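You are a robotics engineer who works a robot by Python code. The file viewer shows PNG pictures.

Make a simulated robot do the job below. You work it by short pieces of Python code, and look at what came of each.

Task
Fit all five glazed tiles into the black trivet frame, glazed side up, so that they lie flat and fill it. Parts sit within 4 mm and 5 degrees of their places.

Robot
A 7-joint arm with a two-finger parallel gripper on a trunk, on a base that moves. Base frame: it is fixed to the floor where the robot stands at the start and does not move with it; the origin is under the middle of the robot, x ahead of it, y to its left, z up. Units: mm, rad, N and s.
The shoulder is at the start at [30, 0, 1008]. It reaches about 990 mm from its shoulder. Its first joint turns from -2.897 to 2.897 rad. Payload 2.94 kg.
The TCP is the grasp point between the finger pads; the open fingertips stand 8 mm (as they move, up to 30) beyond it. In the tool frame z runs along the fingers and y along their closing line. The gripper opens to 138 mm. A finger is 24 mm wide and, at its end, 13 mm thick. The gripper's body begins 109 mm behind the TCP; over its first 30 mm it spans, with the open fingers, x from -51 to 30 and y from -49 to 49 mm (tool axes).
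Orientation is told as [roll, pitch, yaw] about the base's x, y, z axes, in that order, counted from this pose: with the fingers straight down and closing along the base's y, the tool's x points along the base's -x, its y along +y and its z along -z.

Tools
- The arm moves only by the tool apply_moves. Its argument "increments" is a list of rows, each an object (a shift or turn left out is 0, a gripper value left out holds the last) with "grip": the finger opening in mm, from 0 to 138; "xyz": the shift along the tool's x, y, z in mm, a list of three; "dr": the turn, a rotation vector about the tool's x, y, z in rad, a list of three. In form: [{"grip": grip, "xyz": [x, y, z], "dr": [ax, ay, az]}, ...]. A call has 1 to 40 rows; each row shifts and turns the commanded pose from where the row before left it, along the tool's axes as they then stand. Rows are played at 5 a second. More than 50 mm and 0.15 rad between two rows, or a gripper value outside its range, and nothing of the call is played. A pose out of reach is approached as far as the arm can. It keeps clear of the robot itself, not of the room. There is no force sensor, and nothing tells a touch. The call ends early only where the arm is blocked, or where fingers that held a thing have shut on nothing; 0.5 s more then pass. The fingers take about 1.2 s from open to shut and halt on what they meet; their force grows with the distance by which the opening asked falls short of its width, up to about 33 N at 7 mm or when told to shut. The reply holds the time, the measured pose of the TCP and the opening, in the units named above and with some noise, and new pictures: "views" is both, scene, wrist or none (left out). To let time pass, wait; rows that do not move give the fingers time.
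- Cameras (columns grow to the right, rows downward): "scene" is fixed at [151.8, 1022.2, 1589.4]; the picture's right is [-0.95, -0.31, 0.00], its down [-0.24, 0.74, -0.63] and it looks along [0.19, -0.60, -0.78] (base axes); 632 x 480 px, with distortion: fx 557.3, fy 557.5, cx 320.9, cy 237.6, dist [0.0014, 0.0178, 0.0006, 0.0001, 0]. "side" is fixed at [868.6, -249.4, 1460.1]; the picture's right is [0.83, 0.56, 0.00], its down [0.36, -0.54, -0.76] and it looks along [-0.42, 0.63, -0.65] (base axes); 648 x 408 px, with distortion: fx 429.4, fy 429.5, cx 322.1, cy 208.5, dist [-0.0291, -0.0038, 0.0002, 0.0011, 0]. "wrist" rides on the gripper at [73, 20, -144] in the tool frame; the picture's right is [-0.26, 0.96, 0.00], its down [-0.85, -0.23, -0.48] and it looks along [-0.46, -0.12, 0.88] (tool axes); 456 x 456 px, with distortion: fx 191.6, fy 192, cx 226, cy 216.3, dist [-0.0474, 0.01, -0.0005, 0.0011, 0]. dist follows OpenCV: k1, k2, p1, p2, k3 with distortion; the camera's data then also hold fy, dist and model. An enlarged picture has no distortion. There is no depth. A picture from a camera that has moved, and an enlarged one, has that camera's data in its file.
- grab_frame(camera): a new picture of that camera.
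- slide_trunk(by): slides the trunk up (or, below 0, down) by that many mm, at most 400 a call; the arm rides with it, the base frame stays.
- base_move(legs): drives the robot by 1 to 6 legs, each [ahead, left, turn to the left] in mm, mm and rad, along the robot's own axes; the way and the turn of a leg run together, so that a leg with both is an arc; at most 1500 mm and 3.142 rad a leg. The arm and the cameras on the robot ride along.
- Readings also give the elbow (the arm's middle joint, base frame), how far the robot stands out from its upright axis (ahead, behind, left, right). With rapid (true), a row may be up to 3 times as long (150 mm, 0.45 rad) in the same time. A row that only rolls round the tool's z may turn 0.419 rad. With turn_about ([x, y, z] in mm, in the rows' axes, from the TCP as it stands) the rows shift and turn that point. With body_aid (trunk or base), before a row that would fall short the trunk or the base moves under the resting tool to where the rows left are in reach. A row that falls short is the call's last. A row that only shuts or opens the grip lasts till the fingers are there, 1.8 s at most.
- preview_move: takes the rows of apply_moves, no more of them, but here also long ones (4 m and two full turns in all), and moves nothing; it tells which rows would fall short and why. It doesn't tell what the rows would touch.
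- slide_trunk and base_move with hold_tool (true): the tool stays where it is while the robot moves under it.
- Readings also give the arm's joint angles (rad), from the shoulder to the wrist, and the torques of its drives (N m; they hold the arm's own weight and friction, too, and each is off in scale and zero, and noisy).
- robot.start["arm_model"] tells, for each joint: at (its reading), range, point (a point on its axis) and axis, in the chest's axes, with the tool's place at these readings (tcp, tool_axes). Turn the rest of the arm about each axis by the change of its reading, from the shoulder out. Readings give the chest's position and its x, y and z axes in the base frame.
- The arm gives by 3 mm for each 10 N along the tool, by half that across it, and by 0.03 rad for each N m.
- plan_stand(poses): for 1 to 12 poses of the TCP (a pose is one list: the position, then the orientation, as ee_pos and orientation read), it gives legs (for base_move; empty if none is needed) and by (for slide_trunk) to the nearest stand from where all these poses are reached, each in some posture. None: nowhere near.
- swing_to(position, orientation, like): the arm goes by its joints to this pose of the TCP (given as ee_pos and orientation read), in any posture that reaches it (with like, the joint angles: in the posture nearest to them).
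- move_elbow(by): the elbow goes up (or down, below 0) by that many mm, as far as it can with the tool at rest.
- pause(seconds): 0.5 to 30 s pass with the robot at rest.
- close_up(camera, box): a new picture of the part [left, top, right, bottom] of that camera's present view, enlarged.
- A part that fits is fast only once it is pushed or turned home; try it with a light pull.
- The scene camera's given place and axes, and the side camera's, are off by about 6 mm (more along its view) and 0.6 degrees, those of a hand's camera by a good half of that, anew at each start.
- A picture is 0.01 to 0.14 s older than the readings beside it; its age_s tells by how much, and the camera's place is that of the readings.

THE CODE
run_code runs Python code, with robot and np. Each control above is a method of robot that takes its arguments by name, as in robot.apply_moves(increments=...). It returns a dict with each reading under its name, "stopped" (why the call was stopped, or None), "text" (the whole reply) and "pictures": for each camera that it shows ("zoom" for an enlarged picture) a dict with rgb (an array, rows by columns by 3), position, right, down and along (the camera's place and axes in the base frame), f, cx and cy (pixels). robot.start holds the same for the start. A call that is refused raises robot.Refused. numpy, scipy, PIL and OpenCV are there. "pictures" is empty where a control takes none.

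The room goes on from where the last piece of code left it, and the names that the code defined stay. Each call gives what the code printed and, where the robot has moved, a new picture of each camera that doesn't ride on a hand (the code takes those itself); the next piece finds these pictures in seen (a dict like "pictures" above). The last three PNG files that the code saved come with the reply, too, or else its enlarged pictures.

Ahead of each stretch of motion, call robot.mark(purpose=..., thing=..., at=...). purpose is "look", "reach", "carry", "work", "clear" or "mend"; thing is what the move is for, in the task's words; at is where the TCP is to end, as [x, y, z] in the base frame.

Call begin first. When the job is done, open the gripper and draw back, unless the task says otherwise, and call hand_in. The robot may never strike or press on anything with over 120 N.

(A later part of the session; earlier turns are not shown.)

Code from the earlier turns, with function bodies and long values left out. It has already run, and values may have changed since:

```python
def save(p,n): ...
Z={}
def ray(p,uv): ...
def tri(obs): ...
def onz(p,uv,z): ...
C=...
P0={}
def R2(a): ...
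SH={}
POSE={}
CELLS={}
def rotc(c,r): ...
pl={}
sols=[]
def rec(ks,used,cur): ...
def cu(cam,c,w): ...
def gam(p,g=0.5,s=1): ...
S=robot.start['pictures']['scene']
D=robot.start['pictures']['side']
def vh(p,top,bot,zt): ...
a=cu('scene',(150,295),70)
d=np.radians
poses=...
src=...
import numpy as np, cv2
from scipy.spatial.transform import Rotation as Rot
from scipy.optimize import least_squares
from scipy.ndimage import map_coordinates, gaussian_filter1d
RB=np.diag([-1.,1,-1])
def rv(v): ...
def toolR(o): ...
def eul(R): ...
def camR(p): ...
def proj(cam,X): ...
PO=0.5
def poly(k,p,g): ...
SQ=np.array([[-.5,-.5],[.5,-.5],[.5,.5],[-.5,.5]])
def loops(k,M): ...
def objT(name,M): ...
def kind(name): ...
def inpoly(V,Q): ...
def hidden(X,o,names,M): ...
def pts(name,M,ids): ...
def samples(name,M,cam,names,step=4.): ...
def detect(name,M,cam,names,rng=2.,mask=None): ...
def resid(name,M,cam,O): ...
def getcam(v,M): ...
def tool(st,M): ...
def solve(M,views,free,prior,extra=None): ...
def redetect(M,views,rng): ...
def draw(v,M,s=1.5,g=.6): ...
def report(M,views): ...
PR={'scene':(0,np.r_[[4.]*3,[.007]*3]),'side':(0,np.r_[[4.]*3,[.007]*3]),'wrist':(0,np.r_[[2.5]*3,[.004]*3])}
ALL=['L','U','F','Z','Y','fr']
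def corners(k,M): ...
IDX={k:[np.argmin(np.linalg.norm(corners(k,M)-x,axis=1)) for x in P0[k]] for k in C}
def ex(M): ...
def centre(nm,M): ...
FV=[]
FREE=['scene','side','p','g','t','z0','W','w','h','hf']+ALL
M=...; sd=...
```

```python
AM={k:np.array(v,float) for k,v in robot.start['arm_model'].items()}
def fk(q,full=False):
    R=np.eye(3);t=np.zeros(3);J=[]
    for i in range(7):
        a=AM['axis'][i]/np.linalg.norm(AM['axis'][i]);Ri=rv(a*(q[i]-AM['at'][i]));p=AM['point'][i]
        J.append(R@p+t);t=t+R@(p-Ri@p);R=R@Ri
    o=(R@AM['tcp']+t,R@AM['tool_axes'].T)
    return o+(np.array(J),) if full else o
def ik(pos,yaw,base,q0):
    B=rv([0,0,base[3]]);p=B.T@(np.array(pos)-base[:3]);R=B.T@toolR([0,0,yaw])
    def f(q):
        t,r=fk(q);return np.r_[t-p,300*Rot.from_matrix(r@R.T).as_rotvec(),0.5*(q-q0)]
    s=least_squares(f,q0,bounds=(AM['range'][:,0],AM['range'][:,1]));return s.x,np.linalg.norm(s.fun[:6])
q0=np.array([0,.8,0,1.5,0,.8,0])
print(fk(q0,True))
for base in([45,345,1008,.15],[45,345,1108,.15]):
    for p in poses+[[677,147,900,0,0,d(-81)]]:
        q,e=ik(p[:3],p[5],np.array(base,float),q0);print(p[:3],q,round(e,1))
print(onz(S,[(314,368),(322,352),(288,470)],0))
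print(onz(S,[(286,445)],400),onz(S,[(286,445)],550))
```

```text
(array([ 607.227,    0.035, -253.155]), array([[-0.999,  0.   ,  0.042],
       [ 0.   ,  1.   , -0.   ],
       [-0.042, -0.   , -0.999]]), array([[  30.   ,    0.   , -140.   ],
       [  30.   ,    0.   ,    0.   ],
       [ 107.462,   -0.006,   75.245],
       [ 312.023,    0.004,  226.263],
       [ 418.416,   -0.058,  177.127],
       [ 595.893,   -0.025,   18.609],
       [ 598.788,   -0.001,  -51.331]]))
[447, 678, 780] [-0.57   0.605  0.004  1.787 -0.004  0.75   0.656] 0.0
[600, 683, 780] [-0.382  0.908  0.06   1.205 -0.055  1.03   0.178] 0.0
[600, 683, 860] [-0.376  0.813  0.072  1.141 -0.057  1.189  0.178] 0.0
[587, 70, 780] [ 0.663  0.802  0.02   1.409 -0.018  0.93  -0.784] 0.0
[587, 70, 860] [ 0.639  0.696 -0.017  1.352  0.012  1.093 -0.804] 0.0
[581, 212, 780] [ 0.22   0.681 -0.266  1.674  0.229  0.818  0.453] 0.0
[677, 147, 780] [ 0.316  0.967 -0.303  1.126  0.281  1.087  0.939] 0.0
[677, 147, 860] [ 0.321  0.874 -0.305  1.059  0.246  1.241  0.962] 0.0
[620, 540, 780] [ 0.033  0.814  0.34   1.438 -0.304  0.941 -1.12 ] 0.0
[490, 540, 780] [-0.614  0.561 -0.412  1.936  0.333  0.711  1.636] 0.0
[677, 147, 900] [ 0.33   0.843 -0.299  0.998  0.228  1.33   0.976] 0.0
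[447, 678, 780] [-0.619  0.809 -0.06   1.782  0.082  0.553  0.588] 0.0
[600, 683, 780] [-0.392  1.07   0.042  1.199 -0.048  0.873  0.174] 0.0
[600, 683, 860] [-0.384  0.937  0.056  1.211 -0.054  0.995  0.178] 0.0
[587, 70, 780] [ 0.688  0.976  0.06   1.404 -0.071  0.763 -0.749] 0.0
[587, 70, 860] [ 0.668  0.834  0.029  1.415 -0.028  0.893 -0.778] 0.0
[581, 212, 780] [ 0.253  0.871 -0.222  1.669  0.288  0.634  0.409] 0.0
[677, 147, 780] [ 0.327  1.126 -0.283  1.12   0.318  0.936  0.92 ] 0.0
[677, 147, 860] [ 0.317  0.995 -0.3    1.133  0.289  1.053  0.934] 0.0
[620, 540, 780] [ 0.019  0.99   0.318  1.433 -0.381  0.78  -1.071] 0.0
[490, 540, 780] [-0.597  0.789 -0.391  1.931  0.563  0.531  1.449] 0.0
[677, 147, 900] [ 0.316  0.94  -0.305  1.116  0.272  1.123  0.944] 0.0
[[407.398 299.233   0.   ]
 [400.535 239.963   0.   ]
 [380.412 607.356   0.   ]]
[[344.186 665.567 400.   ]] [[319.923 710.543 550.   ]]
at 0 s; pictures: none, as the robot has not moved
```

```python
# wrist camera in the tool frame, from the readings
W0=[]
for i in range(6):
    r=robot.grab_frame(camera='wrist');p=r['pictures']['wrist']
    if i==0:print(r['text'],r.keys())
    print(r.get('ee_pos'),r.get('orientation'),p['position'],p['along'])
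robot.mark(purpose='reach',thing='yellow tile',at=[-24,768,1074])
leg=R2(-.075)@np.array([40,340.])
r=robot.base_move(legs=[[float(leg[0]),float(leg[1]),0.15]]);print(r['text'])
```

```text
taken dict_keys(['stopped', 'text', 'taken', 'pictures'])
None None [ -71.6  451.2 1218.5] [ 0.459 -0.123 -0.88 ]
None None [ -71.6  451.2 1218.5] [ 0.459 -0.123 -0.88 ]
None None [ -71.6  451.2 1218.5] [ 0.459 -0.123 -0.88 ]
None None [ -71.6  451.2 1218.5] [ 0.459 -0.123 -0.88 ]
None None [ -71.6  451.2 1218.5] [ 0.459 -0.123 -0.88 ]
None None [ -71.6  451.2 1218.5] [ 0.459 -0.123 -0.88 ]
time: 3.6
ee_pos: [-24.2, 767.3, 1074.4]
orientation: [0.0, 0.001, 0.152]
finger_gap: 137.9
joint angles: [-0.873, 0.197, 0.897, 1.573, -0.155, 1.447, 1.78]
joint torques: [0.86, -9.86, 1.68, -8.45, 0.05, -0.08, -0.03]
elbow: [93.3, 435.3, 1358.2]
trunk travel left (down, up): [-229.0, 225.0]
robot x, y, heading: [42.1, 336.6, 0.154]
stands out: [283.0, 283.0, 525.0, 283.0]
chest position: [40.0, 340.6, 1008.8]
chest axes: [[0.9885, 0.1512, -0.0001], [-0.1512, 0.9885, 0.0], [0.0001, 0.0, 1.0]]
at 4 s; pictures: scene, side
```

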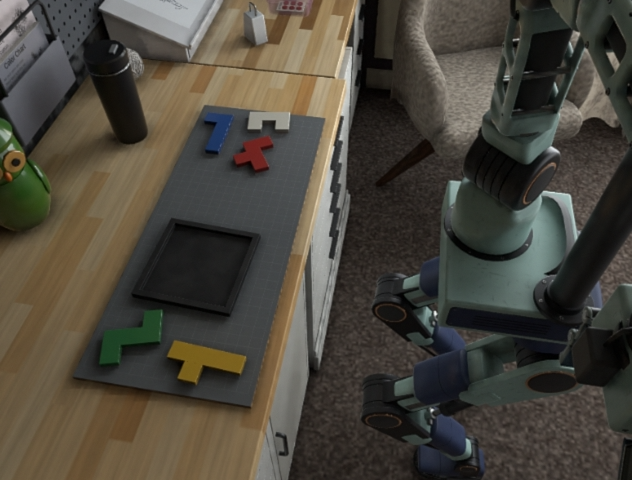

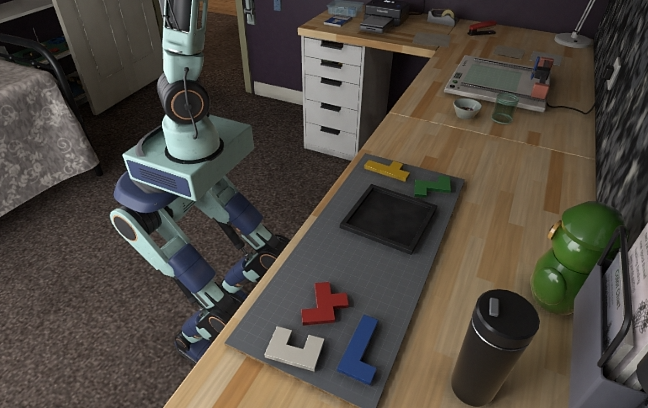

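```python
from scipy.spatial.transform import Slerp
def wc(r,p):
    R=toolR(r['orientation']);return R.T@(p['position']-np.array(r['ee_pos'])),R.T@camR(p)
w1=wc(robot.start,robot.start['pictures']['wrist']);w2=wc(r,robot.grab_frame(camera='wrist')['pictures']['wrist'])
np.set_printoptions(precision=4);print(w1,w2,r['ee_pos'],r['orientation']);np.set_printoptions(precision=3)
WC=((w1[0]+w2[0])/2,Rot.from_matrix([w1[1],w2[1]]).mean().as_matrix())
CMD={'t':np.array(r['ee_pos'],float),'R':toolR([0,0,0.1518]),'g':138.}
def plan(way,R1,grip=None,v=42.,w=.13,rspan=(0,1),gspan=(0,1),rad=40.,acc=14.,vend=None,v0=None):
    P=[CMD['t']]+[np.array(x,float) for x in way];Q=[P[0]]
    for i in range(1,len(P)-1):
        a,b=P[i-1]-P[i],P[i+1]-P[i];la,lb=np.linalg.norm(a),np.linalg.norm(b)
        A=P[i]+a/la*min(rad,la*.5);B=P[i]+b/lb*min(rad,lb*.5)
        Q+=[(1-s)**2*A+2*s*(1-s)*P[i]+s*s*B for s in np.linspace(0,1,12)]
    Q=np.array(Q+[P[-1]]);s=np.r_[0,np.cumsum(np.linalg.norm(np.diff(Q,axis=0),axis=1)+1e-9)];L=s[-1]
    if np.ndim(R1)==0: tot=np.array([0,0,R1])
    else: tot=Rot.from_matrix(R1@CMD['R'].T).as_rotvec()
    for n in range(1,41):
        i=np.arange(n);st=np.minimum(v,np.minimum((v0 or acc)+acc*i,(vend or acc)+acc*(n-1-i)))
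        if st.sum()<L:continue
        u=np.cumsum(st)/st.sum();ur=np.clip((u-rspan[0])/(rspan[1]-rspan[0]),0,1)
        if np.max(np.diff(np.r_[0,ur]))*np.linalg.norm(tot)<=w:break
    else: raise Exception('too long')
    rows=[];t,R=CMD['t'],CMD['R'];T=[]
    for a,b in zip(u,ur):
        t2=np.array([np.interp(a*L,s,Q[:,c]) for c in range(3)]);Rn=rv(tot*b)@CMD['R']
        row={'xyz':(R.T@(t2-t)).tolist(),'dr':Rot.from_matrix(R.T@Rn).as_rotvec().tolist()}
        if grip is not None and a>=gspan[0]:row['grip']=float(grip)
        rows.append(row);t,R=t2,Rn;T.append((t,R))
    return rows,T
LAST={}
def play(rows,T):
    r=robot.apply_moves(increments=rows);LAST.clear();LAST.update(r)
    CMD['t'],CMD['R']=T[-1]
    for x in rows:
        if 'grip' in x:CMD['g']=x['grip']
    print('rows',len(rows),'stopped',r['stopped'],'t',r['time'],'ee',r['ee_pos'],r['orientation'],'gap',r['finger_gap'],'\n cmd',CMD['t'],eul(CMD['R']),'\n q',r['joint angles'],'tau',r['joint torques'],'chest',r['chest position'])
    return r
def go(way,R1=0.,**k): return play(*plan(way,R1,**k))
def gp(name,c,M):
    t,R=objT(name,M);return t+R@np.r_[np.array(c)*M['p'][0],0]
g=gp('Y',(1.47,.5),M);print(g)
tgt=np.r_[g[:2],835]
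rows,T=plan([[300,740,1010],tgt+[0,0,60],tgt],toolR([0,0,M['Y'][2]]),grip=46,gspan=(.3,1),rad=120)
print(robot.preview_move(increments=rows)['text'])
robot.mark(purpose='reach',thing='yellow tile',at=tgt.tolist())
r=play(rows,T)
save(gam(robot.grab_frame(camera='wrist')['pictures']['wrist'],.7,2),'a.png')
```

```text
(array([  72.5704,   18.4723, -144.3551]), array([[-0.2626, -0.8479, -0.4606],
       [ 0.9649, -0.2317, -0.1236],
       [-0.0019, -0.4769,  0.879 ]])) (array([  73.7773,   20.5864, -145.4263]), array([[-0.2626, -0.848 , -0.4604],
       [ 0.9649, -0.2306, -0.1257],
       [ 0.0004, -0.4773,  0.8788]])) [-24.2, 767.3, 1074.4] [0.0, 0.001, 0.152]
[447.457 673.449 742.746]
every row is in reach
rows 16 stopped None t 7.3 ee [446.2, 672.0, 835.6] [0.001, 0.003, 0.071] gap 46.1 
 cmd [447.457 673.449 835.   ] [0.    0.    0.073] 
 q [-0.22, 0.56, 0.449, 1.742, -0.291, 0.906, 0.871] tau [0.8, -16.17, 2.32, -6.73, -0.05, -0.09, 0.09] chest [39.9, 340.8, 1009.3]
at 7 s; pictures: scene, side, a.png
```

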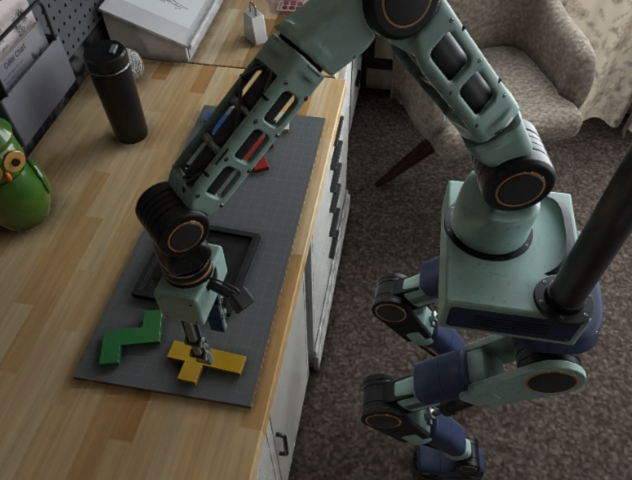

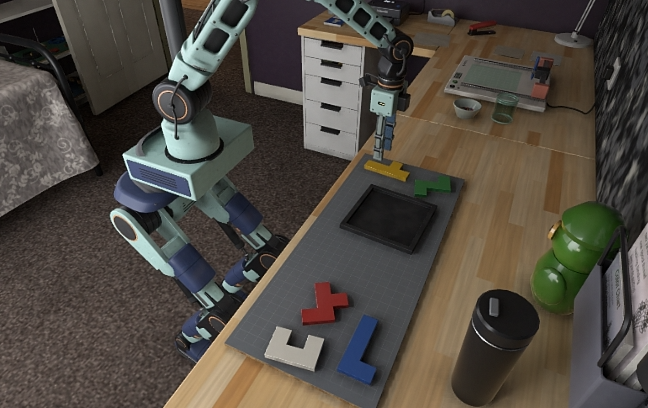

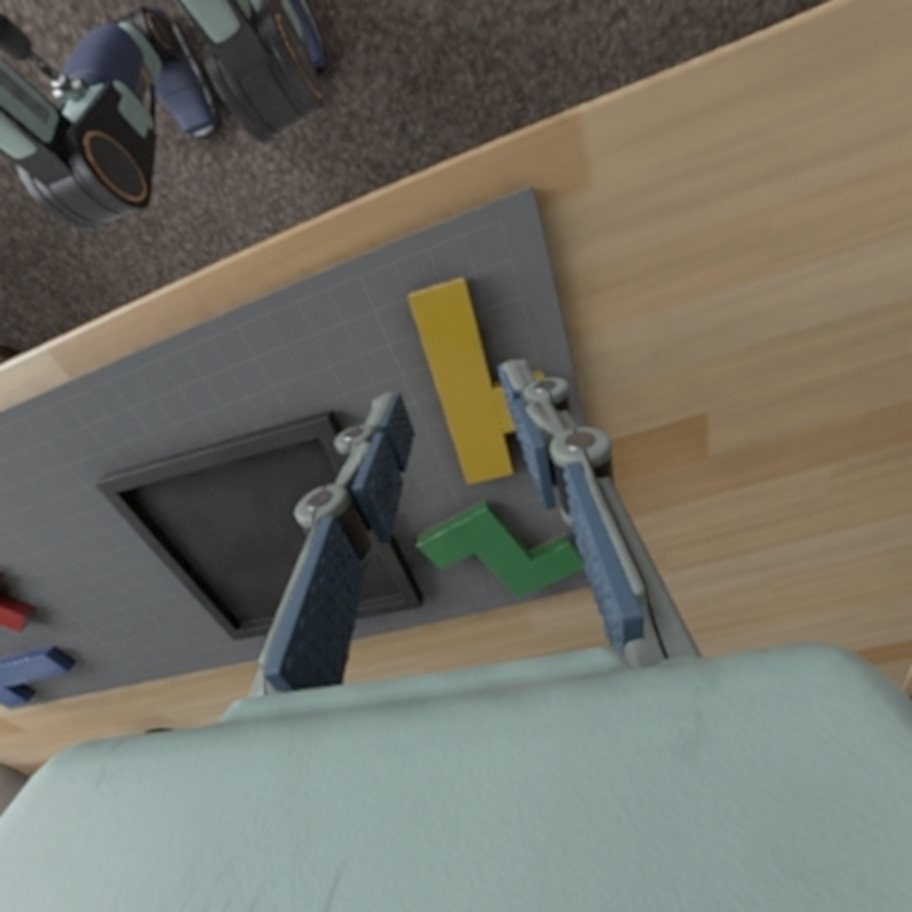

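```python
WL=[w1,w2]
def addwc():
    WL.append(wc(LAST,robot.grab_frame(camera='wrist')['pictures']['wrist']))
addwc();print([w[0] for w in WL]);np.set_printoptions(precision=4);print(Rot.from_matrix([w[1] for w in WL]).mean().as_matrix());np.set_printoptions(precision=3)
A1=cu('wrist',(232,215),130);save(gam(A1,.7,2),'a.png')
A2=cu('side',(384,143),80);save(gam(A2,.7,1.5),'b.png')
A3=cu('scene',(200,345),80);save(gam(A3,.7,1.5),'c.png')
print({a:(b if a!='rgb' else b.shape) for a,b in A1.items()})
```

```text
[array([  72.57 ,   18.472, -144.355]), array([  73.777,   20.586, -145.426]), array([  72.011,   19.871, -143.265])]
[[-0.2621 -0.8482 -0.4604]
 [ 0.9651 -0.2308 -0.1242]
 [-0.0009 -0.4768  0.879 ]]
{'position': array([373.4, 686.6, 979.1]), 'right': array([0.192, 0.981, 0.001]), 'down': array([ 0.864, -0.17 ,  0.474]), 'along': array([ 0.465, -0.09 , -0.881]), 'f': 664.7, 'cx': 207.0, 'cy': 232.3, 'age_s': 0.042, 'rgb': (456, 456, 3)}
at 7 s; pictures: a.png, b.png, c.png
```

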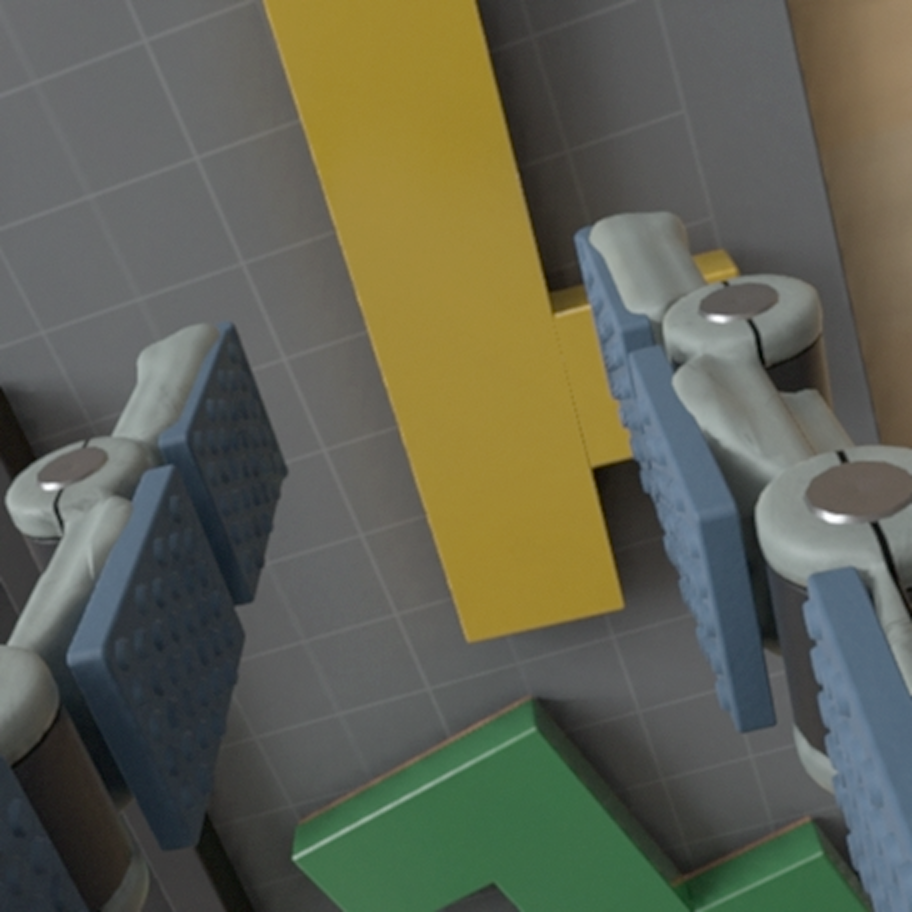

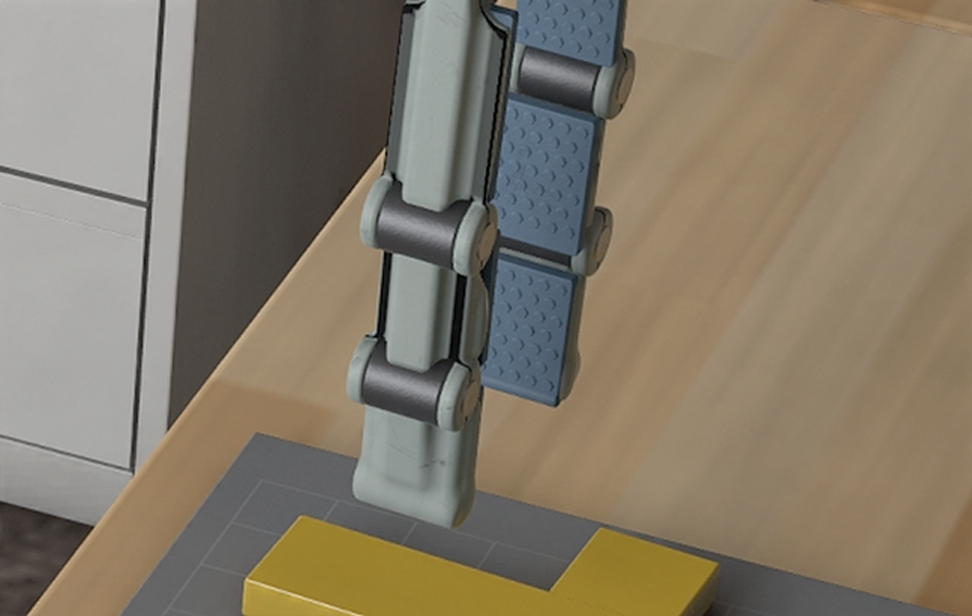

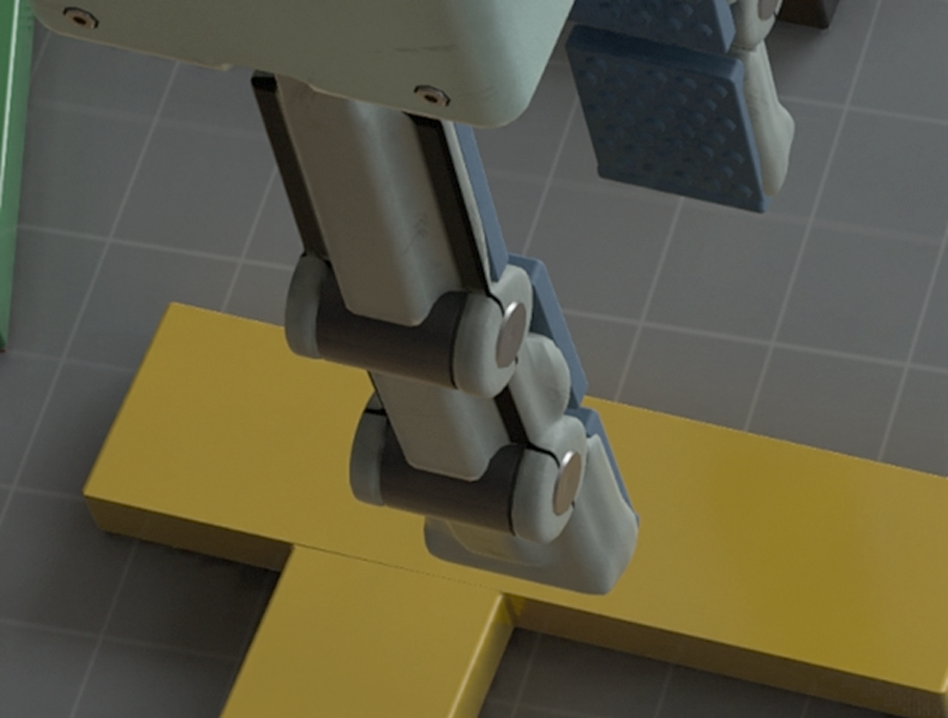

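```python
az=np.arctan2(.2621,.9651);el=np.arctan2(.4770,.8789)
rt=np.array([-np.sin(az),np.cos(az),0]);al=np.array([-np.sin(el)*np.cos(az),-np.sin(el)*np.sin(az),np.cos(el)])
WC=(np.array([72.9,19.8,-144.2]),np.c_[rt,np.cross(al,rt),al])
ST={}
def now():
    p=robot.grab_frame(camera='wrist')['pictures']['wrist'];R=camR(p)@WC[1].T
    return {'t':p['position']-R@WC[0],'R':R,'gap':LAST['finger_gap'],'p':p,'q':np.array(LAST['joint angles']),'chest':np.array(LAST['chest position'])}
def station(st):
    ST[st]=now();M['e_'+st]=np.zeros(6);PR['e_'+st]=(0,np.r_[[.15]*3,[.0005]*3])
    print(st,'tool',ST[st]['t'],eul(ST[st]['R'])*1000,'-cmd',ST[st]['t']-CMD['t'],Rot.from_matrix(ST[st]['R']@CMD['R'].T).as_rotvec()*1000)
def tipz(gap): return np.interp(gap,[0,30,46,62,94,138],[30,29.5,28,26,20,8])
def mkmask(st,wrist):
    s=ST[st]
    J=fk(s['q'],True)[2]@rv([0,0,.1518]).T+s['chest']
    def mask(X,cam):
        v=cam[0]-X;l=np.linalg.norm(v,axis=1)[:,None];v=v/l;a=np.r_[np.arange(0,40,1.),np.arange(40,160 if wrist else 800,3.)]
        Q=X[:,None]+v[:,None]*a[None,:,None];q=(Q-s['t'])@s['R'];x,y,z=q[...,0],abs(q[...,1]),q[...,2];h=s['gap']/2
        if wrist:
            Q=X[:,None]+(v*l)[:,None]*np.linspace(0,.95,150)[None,:,None];q=(Q-s['t'])@s['R'];x,y,z=q[...,0],abs(q[...,1]),q[...,2]
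        hh=np.interp(z,[-110,-45],[22,h])
        m=(abs(x)<np.where(z>8,14.5,18))&(y>hh-2.5)&(y<hh+21)&(z<tipz(s['gap'])+2)&(z>-115)
        m|=(z<-103)&(z>-280)&(x>-58)&(x<38)&(y<56)
        if not wrist:
            m|=np.linalg.norm(q-[70,19,-160],axis=-1)<55
            for A,B in((J[1],J[3]),(J[3],J[5]),(J[5],J[6])):
                u=np.clip((Q-A)@(B-A)/np.dot(B-A,B-A),0,1);m|=np.linalg.norm(Q-A-u[...,None]*(B-A),axis=-1)<62
        return ~m.any(1)
    return mask
def look(st,cam,use,names,minw=None,maxw=None):
    base={'scene':S,'side':D,'wrist':ST[st]['p']}[cam];v={'cam':cam,'st':st,'p':base}
    u=proj(getcam(v,M),np.vstack([centre(k,M) for k in use]));H,W=base['rgb'].shape[:2]
    u=np.clip(u,0,[W,H]);w=max(np.ptp(u[:,0])+20,(np.ptp(u[:,1])+20)*W/H,minw or W/6.2);w=min(w,maxw or W-2)
    c=np.clip((u.min(0)+u.max(0))/2,[w/2,w*H/W/2],[W-w/2,H-w*H/W/2])
    v.update(p=cu(cam,c,w),use=list(use),names=list(names),mask=mkmask(st,cam=='wrist'));return v
station('a')
WV=[look('a','wrist',[k],ALL) for k in('Y','Z','fr')]
M['tip']=np.array([12,23.3,28.]);PR['tip']=(np.array([12,23.3,28.]),np.array([.7,.7,3]))
TP=[({'cam':'wrist','st':'a','p':A1},(1,-1),(233,323),2),({'cam':'wrist','st':'a','p':A1},(-1,-1),(288,471),2),({'cam':'wrist','st':'a','p':A1},(1,1),(575,234),2),
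({'cam':'side','st':'a','p':A2},(-1,1),(557,406),1.5),({'cam':'scene','st':'a','p':A3},(1,-1),(764,212),1.5),({'cam':'scene','st':'a','p':A3},(-1,-1),(599,176),1.5)]
def extip(M):
    r=[]
    for v,sg,uv,s in TP:
        t,R=tool(v['st'],M);X=t+R@(M['tip']*[sg[0],sg[1],1]);cam=getcam(v,M)
        r.append((proj(cam,X[None])[0]-((np.array(uv)+.5)/s-.5))/cam[2]['f']*np.linalg.norm(X-cam[0])/.4)
    return np.concatenate(r)
def ex2(M):
    X=corners('Y',M)[IDX['Y']][[0,7,6]];X=np.vstack([X,corners('Z',M)[IDX['Z']][[1,2,7]]])
    u=proj(getcam(TP[0][0],M),X)-np.array([(468,642),(624,607),(593,468),(294,858),(534,729),(494,884)])/2
    return np.r_[extip(M),u.ravel()]
FREE=['scene','side','wrist','tip','p','g','t','z0','W','w','h','hf']+ALL
M,sd=solve(M,FV,FREE,PR,ex2);print(ex2(M))
for rng in(2,1.0):
    redetect(M,WV,rng);M,sd=solve(M,FV+WV,FREE,PR,extip)
for k in FREE:print(k,M[k],sd[k])
report(M,WV);print(extip(M))
for v,n in zip(WV,'abc'):save(draw(v,M,2),n+'.png')
```

```text
a tool [447.029 672.408 834.61 ] [ 2.335  3.361 72.155] -cmd [-0.427 -1.041 -0.39 ] [ 2.086  3.522 -0.503]
[ 0.625 -0.239  0.536  0.648  0.782 -0.043 -1.058  0.748  0.18  -0.36  -0.031 -0.697  0.582  0.31  -0.54   0.633 -2.25  -0.315 -0.785  0.54   1.12
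 -0.492  0.067 -1.118]
scene [ 0.82  -0.503  6.66  -0.002 -0.001  0.004] [1.376 1.294 2.245 0.001 0.001 0.002]
side [-1.37   4.827  4.333 -0.002 -0.005  0.006] [2.498 2.887 1.999 0.    0.001 0.002]
wrist [-2.101 -1.053  5.408  0.005  0.002  0.003] [0.465 0.346 1.67  0.001 0.002 0.002]
tip [11.85  23.414 26.37 ] [0.174 0.239 1.854]
p [31.795] [0.1]
g [1.431] [0.071]
t [10.926] [0.113]
z0 [751.188] [1.935]
W [183.527] [0.548]
w [161.015] [0.482]
h [12.003] [0.114]
hf [3.373] [0.161]
L [672.024  90.474   0.146] [1.512 1.808 0.003]
U [550.092  38.823   0.305] [1.504 1.901 0.003]
F [567.109 132.598   0.701] [1.311 1.632 0.003]
Z [575.77  617.258   0.42 ] [0.474 0.409 0.003]
Y [401.426 654.99    0.076] [0.28  0.245 0.003]
fr [560.548 506.493   0.087] [0.547 0.589 0.002]
wrist a Y 0: n37 -0.02~0.03 | 2: n1 0.11~0.11
wrist a Z 1: n20 -0.05~0.05 | 2: n21 0.77~0.77
wrist a fr 0: n66 0.09~0.10 | 1: n70 0.15~0.15 | 2: n72 -0.10~0.12
[-0.152 -0.058 -0.253  0.61   0.279 -0.003 -0.563  0.159 -0.147  0.429 -0.195  0.089]
at 7 s; pictures: a.png, b.png, c.png
```

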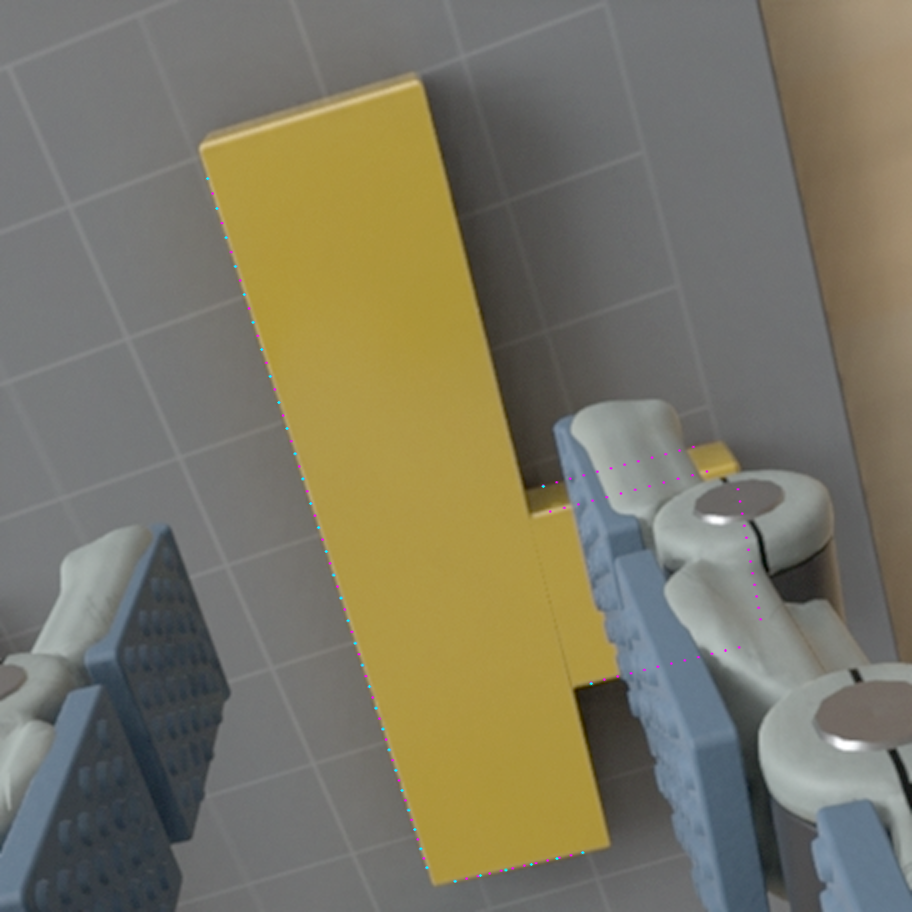

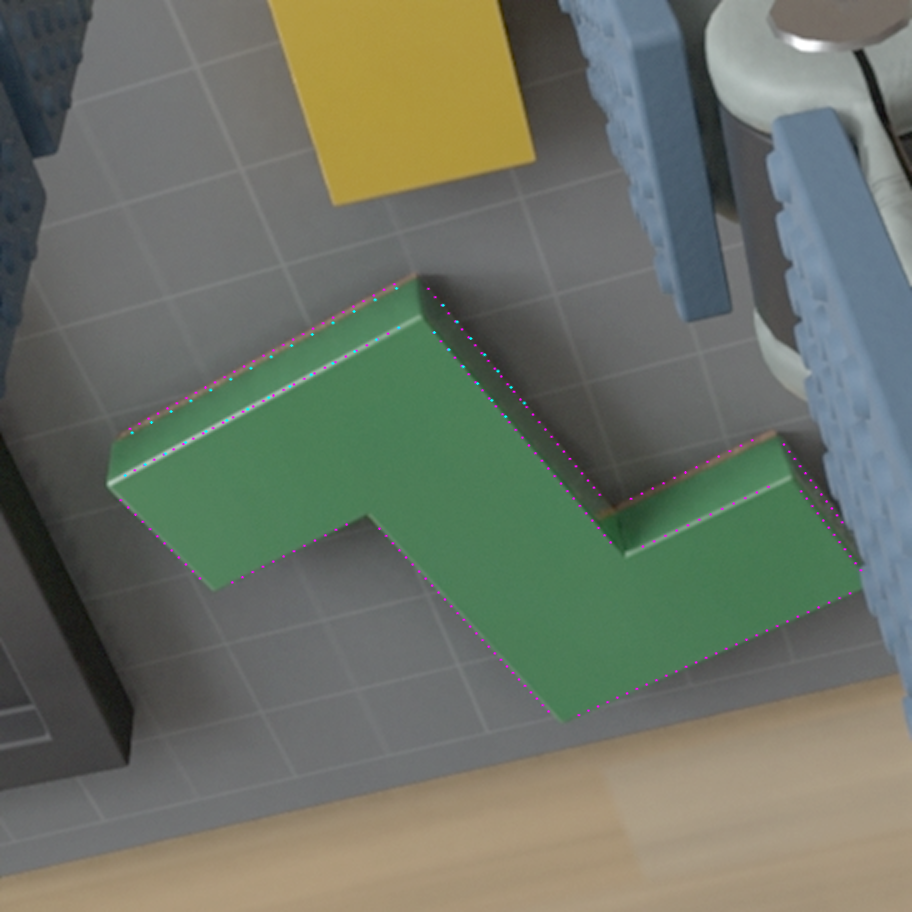

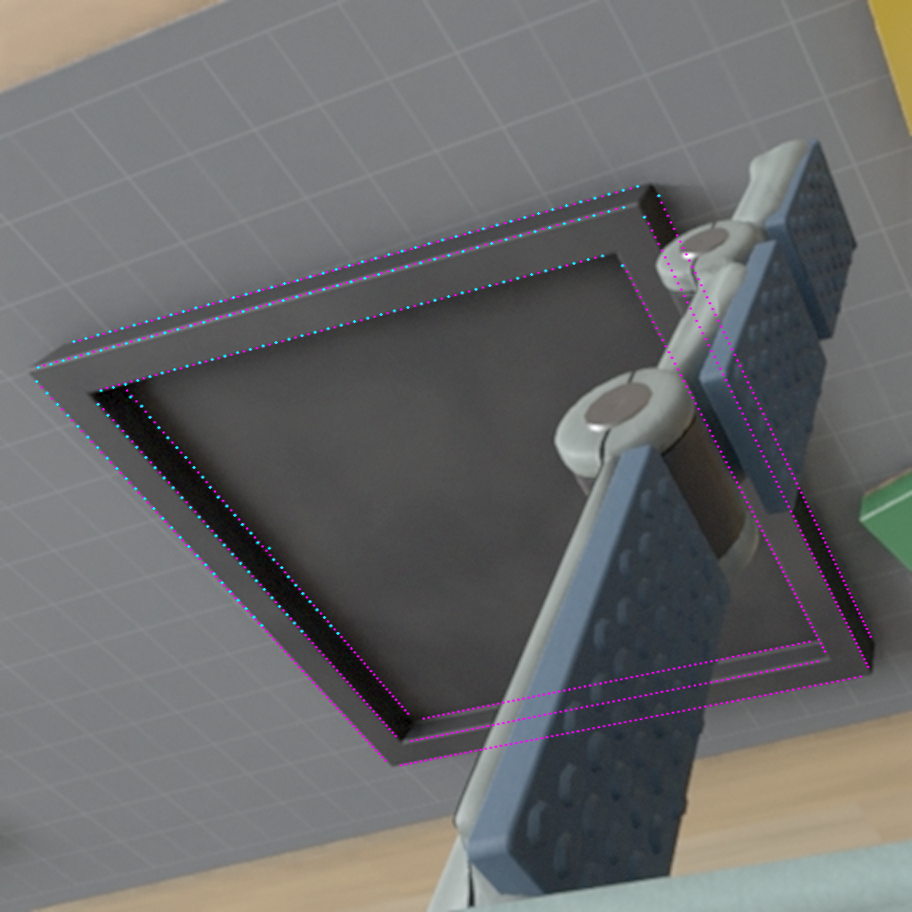

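```python
src=src.replace("np.where(fr>0,1,0),2)","np.where(fr>0.025,1,0),2)");exec(src)
def mkmask(st,wrist):
    s=ST[st]
    J=fk(s['q'],True)[2]@rv([0,0,.1518]).T+s['chest']
    def mask(X,cam):
        v=cam[0]-X;l=np.linalg.norm(v,axis=1)[:,None];v=v/l;a=np.r_[np.arange(0,40,1.),np.arange(40,800,3.)]
        Q=X[:,None]+(v*l)[:,None]*np.linspace(0,.95,150)[None,:,None] if wrist else X[:,None]+v[:,None]*a[None,:,None]
        q=(Q-s['t'])@s['R'];x,y,z=q[...,0],abs(q[...,1]),q[...,2];h=s['gap']/2;tz=tipz(s['gap'])
        hh=np.interp(z,[-110,tz-68],[15,h])
        m=(abs(x)<np.where(z>tz-22,14.5,17.5))&(y>hh-2.5)&(y<hh+np.where(z>tz-22,16,21))&(z<tz+2)&(z>-115)
        m|=(z<-106)&(z>-280)&(x>-58)&(x<(27 if wrist else 38))&(y<56)
        if not wrist:
            m|=np.linalg.norm(q-[70,19,-160],axis=-1)<50
            for A,B in((J[1],J[3]),(J[3],J[5]),(J[5],J[6])):
                u=np.clip((Q-A)@(B-A)/np.dot(B-A,B-A),0,1);m|=np.linalg.norm(Q-A-u[...,None]*(B-A),axis=-1)<62
        return ~m.any(1)
    return mask
for v in WV:v['mask']=mkmask('a',True)
p=robot.start['pictures']['wrist'];R=camR(p)@WC[1].T
ST['0']={'t':p['position']-R@WC[0],'R':R};M['e_0']=np.zeros(6);print(ST['0'])
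A0=cu('side',(182,40),125)
M['tip0']=np.array([12,69.3,8.]);PR['tip0']=(np.array([12,69.3,8.]),np.array([.7,.7,10]));PR['tip']=(np.array([12,23.3,24.]),np.array([.7,.7,20]))
TP=[x[:4]+('tip',) for x in TP[:6]]+[({'cam':'side','st':'0','p':A0},(1,1),(658,344),1.5,'tip0'),({'cam':'side','st':'0','p':A0},(-1,1),(710,357),1.5,'tip0')]
def extip(M):
    r=[]
    for v,sg,uv,s,nm in TP:
        t,R=tool(v['st'],M);X=t+R@(M[nm]*[sg[0],sg[1],1]);cam=getcam(v,M)
        r.append((proj(cam,X[None])[0]-((np.array(uv)+.5)/s-.5))/cam[2]['f']*np.linalg.norm(X-cam[0])/.4)
    return np.concatenate(r)
FREE+=['tip0']
redetect(M,FV+WV,1.2);M,sd=solve(M,FV+WV,FREE,PR,extip)
for k in FREE:print(k,M[k],sd[k])
report(M,WV);print(extip(M))
print('tip over mat',ST['a']['t'][2]-M['tip'][2]-M['z0'])
im=gam(p,.7,4).copy();t,R=tool('0',M)
for sg in[(1,1),(1,-1),(-1,1),(-1,-1)]:
    u=proj(getcam({'cam':'wrist','st':'0','p':p},M),(t+R@(M['tip0']*[sg[0],sg[1],1]))[None])[0];cv2.circle(im,tuple(((u+.5)*4).astype(int).tolist()),2,(255,0,255),-1)
save(im[600:1100,450:1450],'a.png')
```

```text
{'t': array([   1.074,  431.708, 1074.144]), 'R': array([[-1.   , -0.   , -0.002],
       [-0.   ,  1.   ,  0.002],
       [ 0.002,  0.002, -1.   ]])}
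scene [-0.814  0.291  8.64  -0.002 -0.001  0.005] [0.934 1.142 2.043 0.001 0.001 0.002]
side [ 1.215  2.272  6.046 -0.002 -0.005  0.007] [1.801 2.17  1.948 0.    0.001 0.002]
wrist [-1.839 -0.935  5.832  0.006  0.001  0.003] [0.33  0.311 1.894 0.001 0.001 0.002]
tip [11.882 23.438 26.776] [0.171 0.234 2.032]
p [31.905] [0.062]
g [1.413] [0.069]
t [10.946] [0.11]
z0 [750.547] [2.023]
W [184.118] [0.318]
w [161.561] [0.281]
h [12.028] [0.111]
hf [3.492] [0.153]
L [673.594  88.783   0.147] [1.116 1.315 0.003]
U [551.288  36.806   0.306] [1.297 1.194 0.003]
F [568.241 130.901   0.703] [1.091 1.07  0.003]
Z [576.306 617.194   0.422] [0.324 0.404 0.003]
Y [401.242 654.924   0.076] [0.25  0.228 0.003]
fr [561.146 506.077   0.089] [0.376 0.494 0.002]
tip0 [12.103 69.687  5.639] [0.31  0.658 1.918]
wrist a Y 0: n56 -0.09~0.09 | 2: n1 0.19~0.19
wrist a Z 0: n25 0.05~0.11 | 1: n21 -0.03~0.03 | 2: n21 0.73~0.73
wrist a fr 0: n87 0.08~0.08 | 1: n91 0.16~0.16 | 2: n92 -0.08~0.13
[-0.144 -0.065 -0.237  0.691  0.377  0.087 -0.501  0.118 -0.226  0.513 -0.216  0.114  0.136 -0.873 -0.501  0.948]
tip over mat [57.286]
at 7 s; pictures: a.png
```

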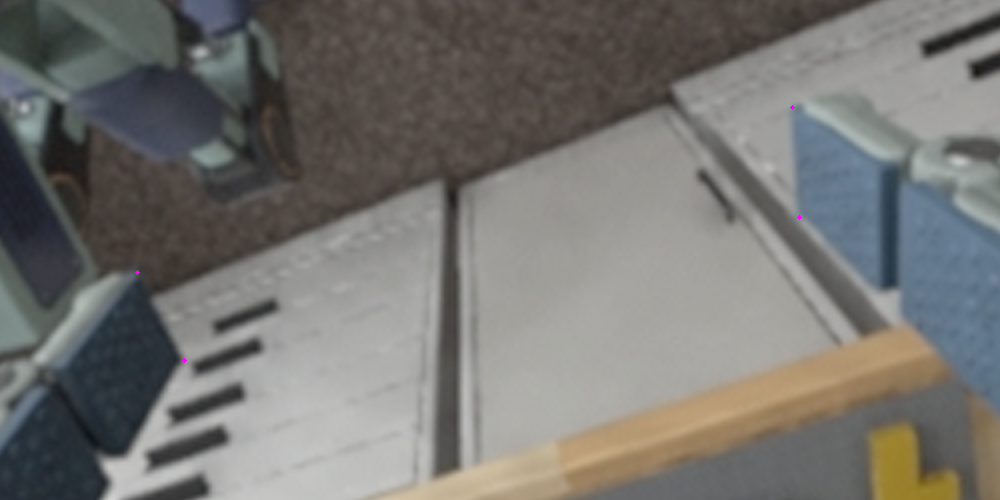

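```python
PR['tip0']=(np.array([12,69.3,8.]),np.array([.7,.7,.2]))
M,sd=solve(M,FV+WV,FREE,PR,extip)
for k in['wrist','tip','tip0','z0','Y','fr']:print(k,M[k],sd[k])
def tipz(gap): return 30-(87.5-np.sqrt(87.5**2-(gap/2-11)**2))
def aim(t,R):
    """commanded pose for a wanted true pose, by the present offset"""
    s=now();return np.array(t)-(s['t']-CMD['t']),(s['R']@CMD['R'].T).T@R
g=gp('Y',(1.53,.5),M);g[2]+=M['t'][0]-5.7+tipz(30)
t,R=aim(g,toolR([0,0,M['Y'][2]]));print(g,t)
robot.mark(purpose='reach',thing='yellow tile',at=g.tolist())
r=go([t],R,v=20,acc=8,vend=4);addwc();station('b')
v=look('b','wrist',['Y'],ALL);v2=look('b','wrist',['fr'],ALL);v3=look('b','wrist',['Z'],ALL);WV+=[v,v2,v3]
redetect(M,WV[-3:],2);report(M,WV[-3:])
save(draw(v,M,2),'a.png')
B2=cu('side',(384,165),80);save(gam(B2,.7,1.5),'b.png')
B3=cu('scene',(205,362),80);save(gam(B3,.7,1.5),'c.png')
```

```text
wrist [-1.843 -0.981  7.902  0.005  0.001  0.002] [0.331 0.309 0.809 0.001 0.001 0.002]
tip [11.882 23.431 28.858] [0.171 0.234 1.09 ]
tip0 [12.102 69.696  7.975] [0.31  0.658 0.199]
z0 [748.457] [1.063]
Y [401.263 654.92    0.076] [0.25  0.228 0.002]
fr [561.163 506.159   0.089] [0.375 0.49  0.002]
[448.708 674.549 783.614] [449.135 675.59  784.004]
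rows 5 stopped None t 8.5 ee [446.9, 675.5, 789.6] [-0.006, -0.011, 0.081] gap 46.5 
 cmd [449.135 675.59  784.004] [-0.002 -0.003  0.077] 
 q [-0.271, 0.639, 0.401, 1.759, -0.346, 0.813, 0.915] tau [0.5, -11.43, 0.97, -4.32, -0.11, -0.72, 0.0] chest [38.9, 341.4, 1009.9]
b tool [447.925 676.947 791.316] [-7.675 -7.628 79.642] -cmd [-1.21   1.358  7.312] [-4.974 -4.68   2.684]
wrist b Y 0: n9 1.00~1.00 | 1: n6 0.39~0.49 | 2: n4 1.65~1.65
wrist b fr 0: n84 -1.00~1.00 | 1: n87 1.00~1.00 | 2: n90 0.77~0.79
wrist b Z 0: n19 -0.48~0.48 | 1: n12 -0.01~0.03 | 2: n20 1.32~1.33
at 9 s; pictures: scene, side, a.png, b.png, c.png
```

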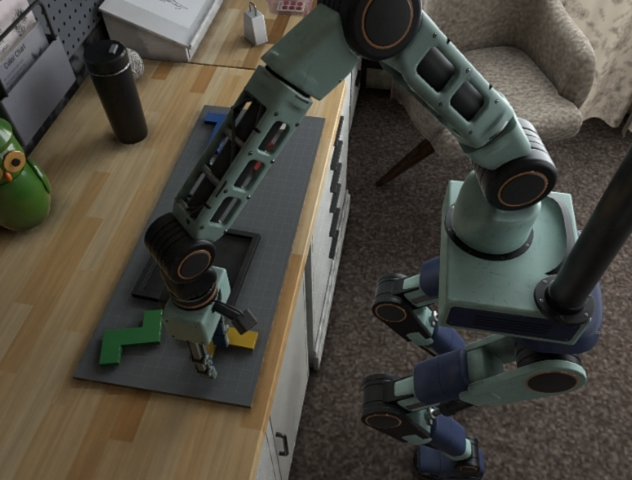

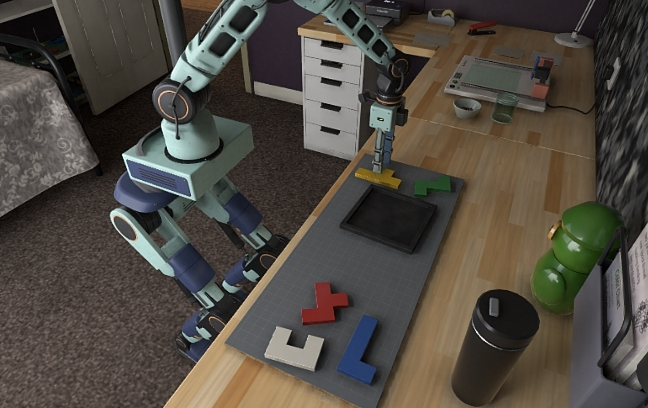

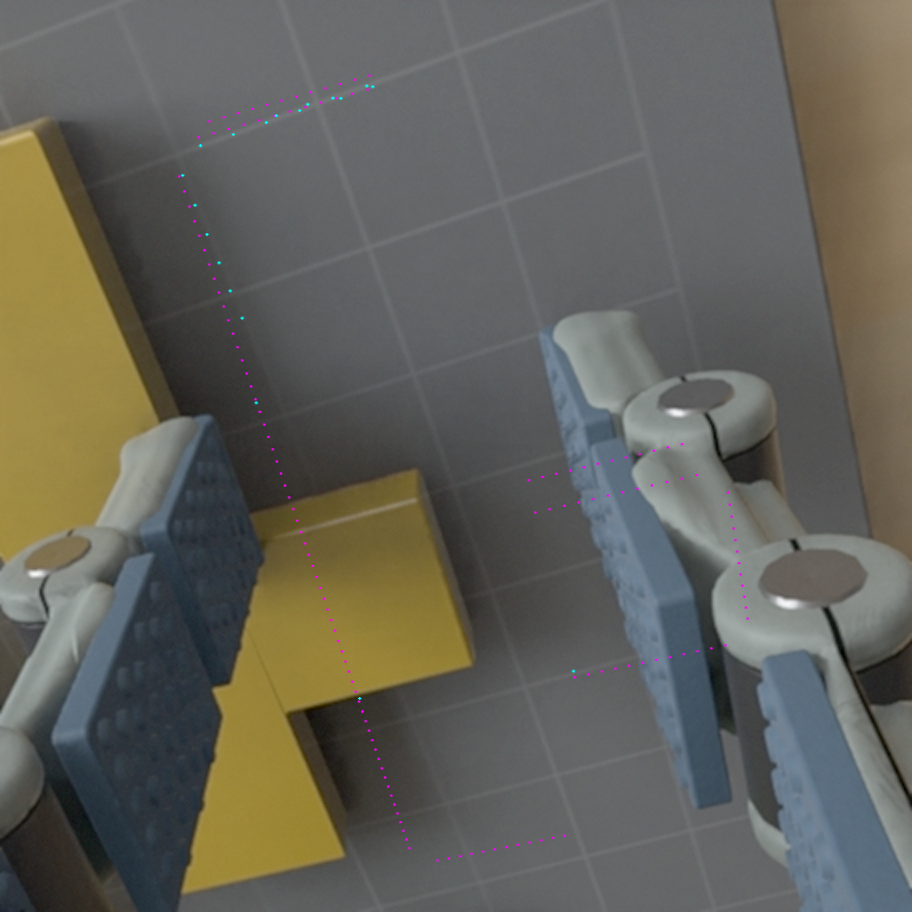

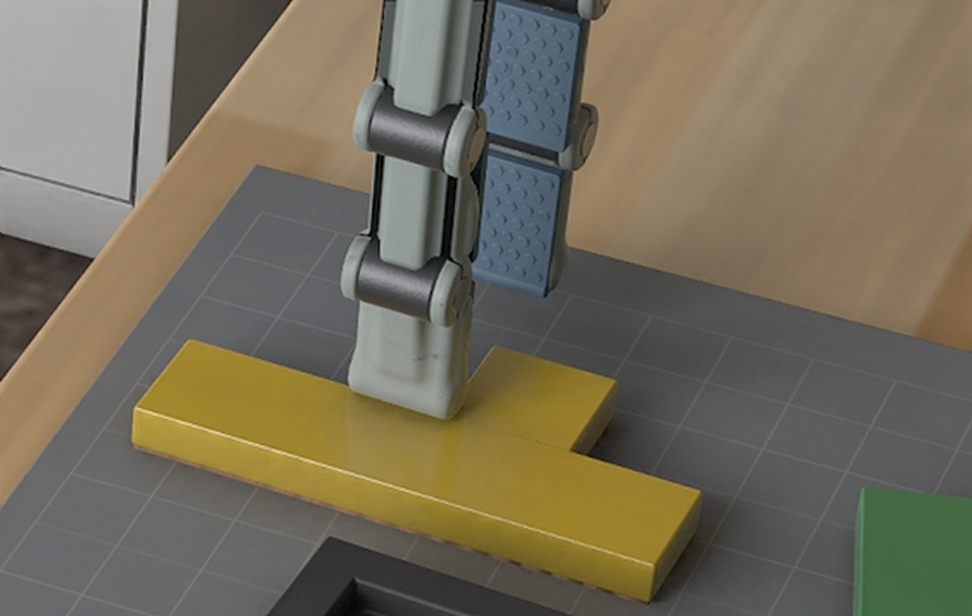

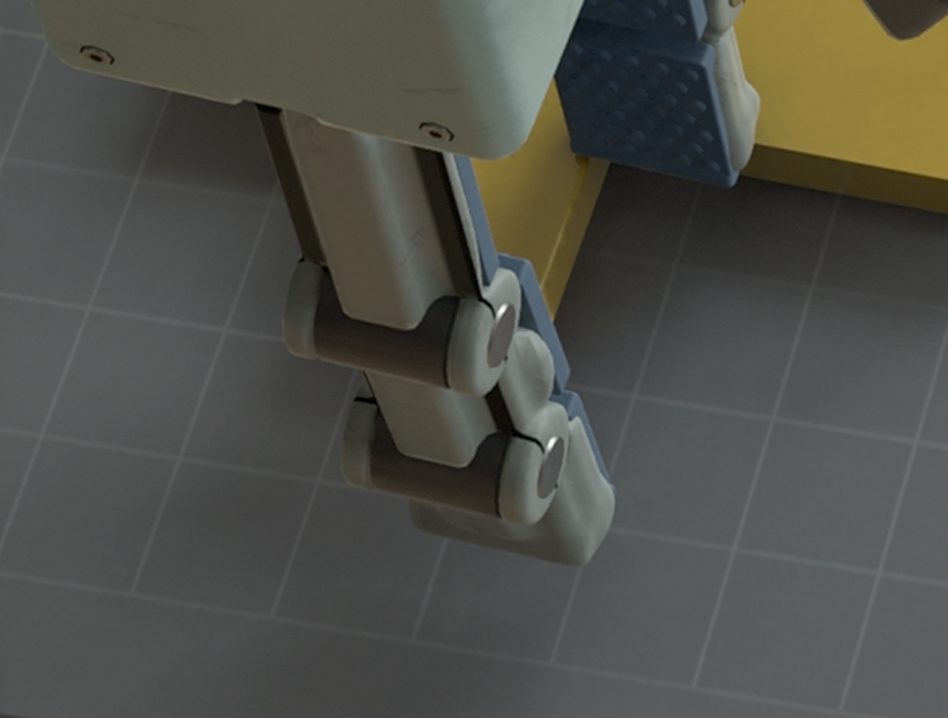

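```python
# keep the old pose for the old pictures
M['Y_old']=M['Y'].copy()
for v in FV+WV[:3]:
    v['use']=['Y_old' if n=='Y' else n for n in v['use']];v['names']=['Y_old' if n=='Y' else n for n in v['names']]
    v['obs']={('Y_old' if n=='Y' else n):o for n,o in v['obs'].items()}
def back(v,uv,z,s=1):
    o,R,p=getcam(v,M);uv=(np.array(uv,float).reshape(-1,2)+.5)/s;d=np.c_[(uv-[p['cx'],p['cy']])/p['f'],np.ones(len(uv))]@R.T
    return o+d*(z-o[2])/d[:,2:]
vs={'cam':'side','st':'b','p':B2,'use':['Y'],'names':ALL,'mask':mkmask('b',False)}
X=back(vs,[(133,408),(654,566)],M['z0'][0]+M['t'][0],1.5);e=X[1]-X[0];a=np.arctan2(e[1],e[0])
M['Y']=np.r_[X[0,:2]-R2(a)@[.7,.7],a];print(M['Y'],M['Y_old'])
for st in 'ab':PR['e_'+st]=(0,np.r_[[.7]*3,[.002]*3])
TP+=[({'cam':'side','st':'b','p':B2},(-1,1),(546,297),1.5,'tip'),({'cam':'scene','st':'b','p':B3},(1,-1),(733,187),1.5,'tip'),({'cam':'scene','st':'b','p':B3},(-1,-1),(571,151),1.5,'tip')]
FV.append(vs)
for rng in(3,1.5,1):
    redetect(M,WV[-3:]+[vs],rng);M,sd=solve(M,WV[-3:]+[vs],['Y','e_b'],PR,extip)
print(M['Y'],M['e_b']);report(M,WV[-3:]+[vs]);print(extip(M))
for st in 'ab':
    s=ST[st];t,R=fk(s['q']);B=rv([0,0,.1515]);print(st,B@t+[40,340.7,1009],eul(B@R)*1000,'|',tool(st,M)[0],eul(tool(st,M)[1])*1000)
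save(draw(WV[-3],M,2),'a.png');save(draw(vs,M),'b.png');save(draw(WV[-2],M,2),'c.png')
```

```text
[399.637 606.6     0.115] [401.263 654.92    0.076]
[399.541 607.323   0.114] [-0.227 -1.287 -1.835  0.    -0.002  0.001]
wrist b Y 0: n9 -0.08~0.08 | 1: n19 -0.15~0.15 | 2: n19 -0.04~0.06
wrist b fr 0: n93 0.09~0.10 | 1: n92 0.14~0.14 | 2: n91 -0.06~0.19
wrist b Z 0: n24 0.06~0.17 | 1: n24 -0.06~0.10 | 2: n23 0.85~0.85
side b Y 0: n27 -0.12~0.18 | 1: n42 -0.26~0.26 | 2: n38 -0.04~0.39
[-0.126 -0.089 -0.239  0.677  0.366  0.106 -0.484  0.077 -0.178  0.531 -0.172  0.111  0.176 -0.781 -0.467  1.059 -0.532 -0.761 -0.885 -0.171 -0.22
 -0.301]
a [447.317 673.071 835.862] [ 4.029  2.768 70.536] | [447.029 672.408 834.61 ] [ 2.335  3.361 72.155]
b [448.384 676.132 789.326] [-10.795  -8.857  78.258] | [447.698 675.66  789.481] [-7.716 -9.561 80.951]
at 9 s; pictures: a.png, b.png, c.png
```

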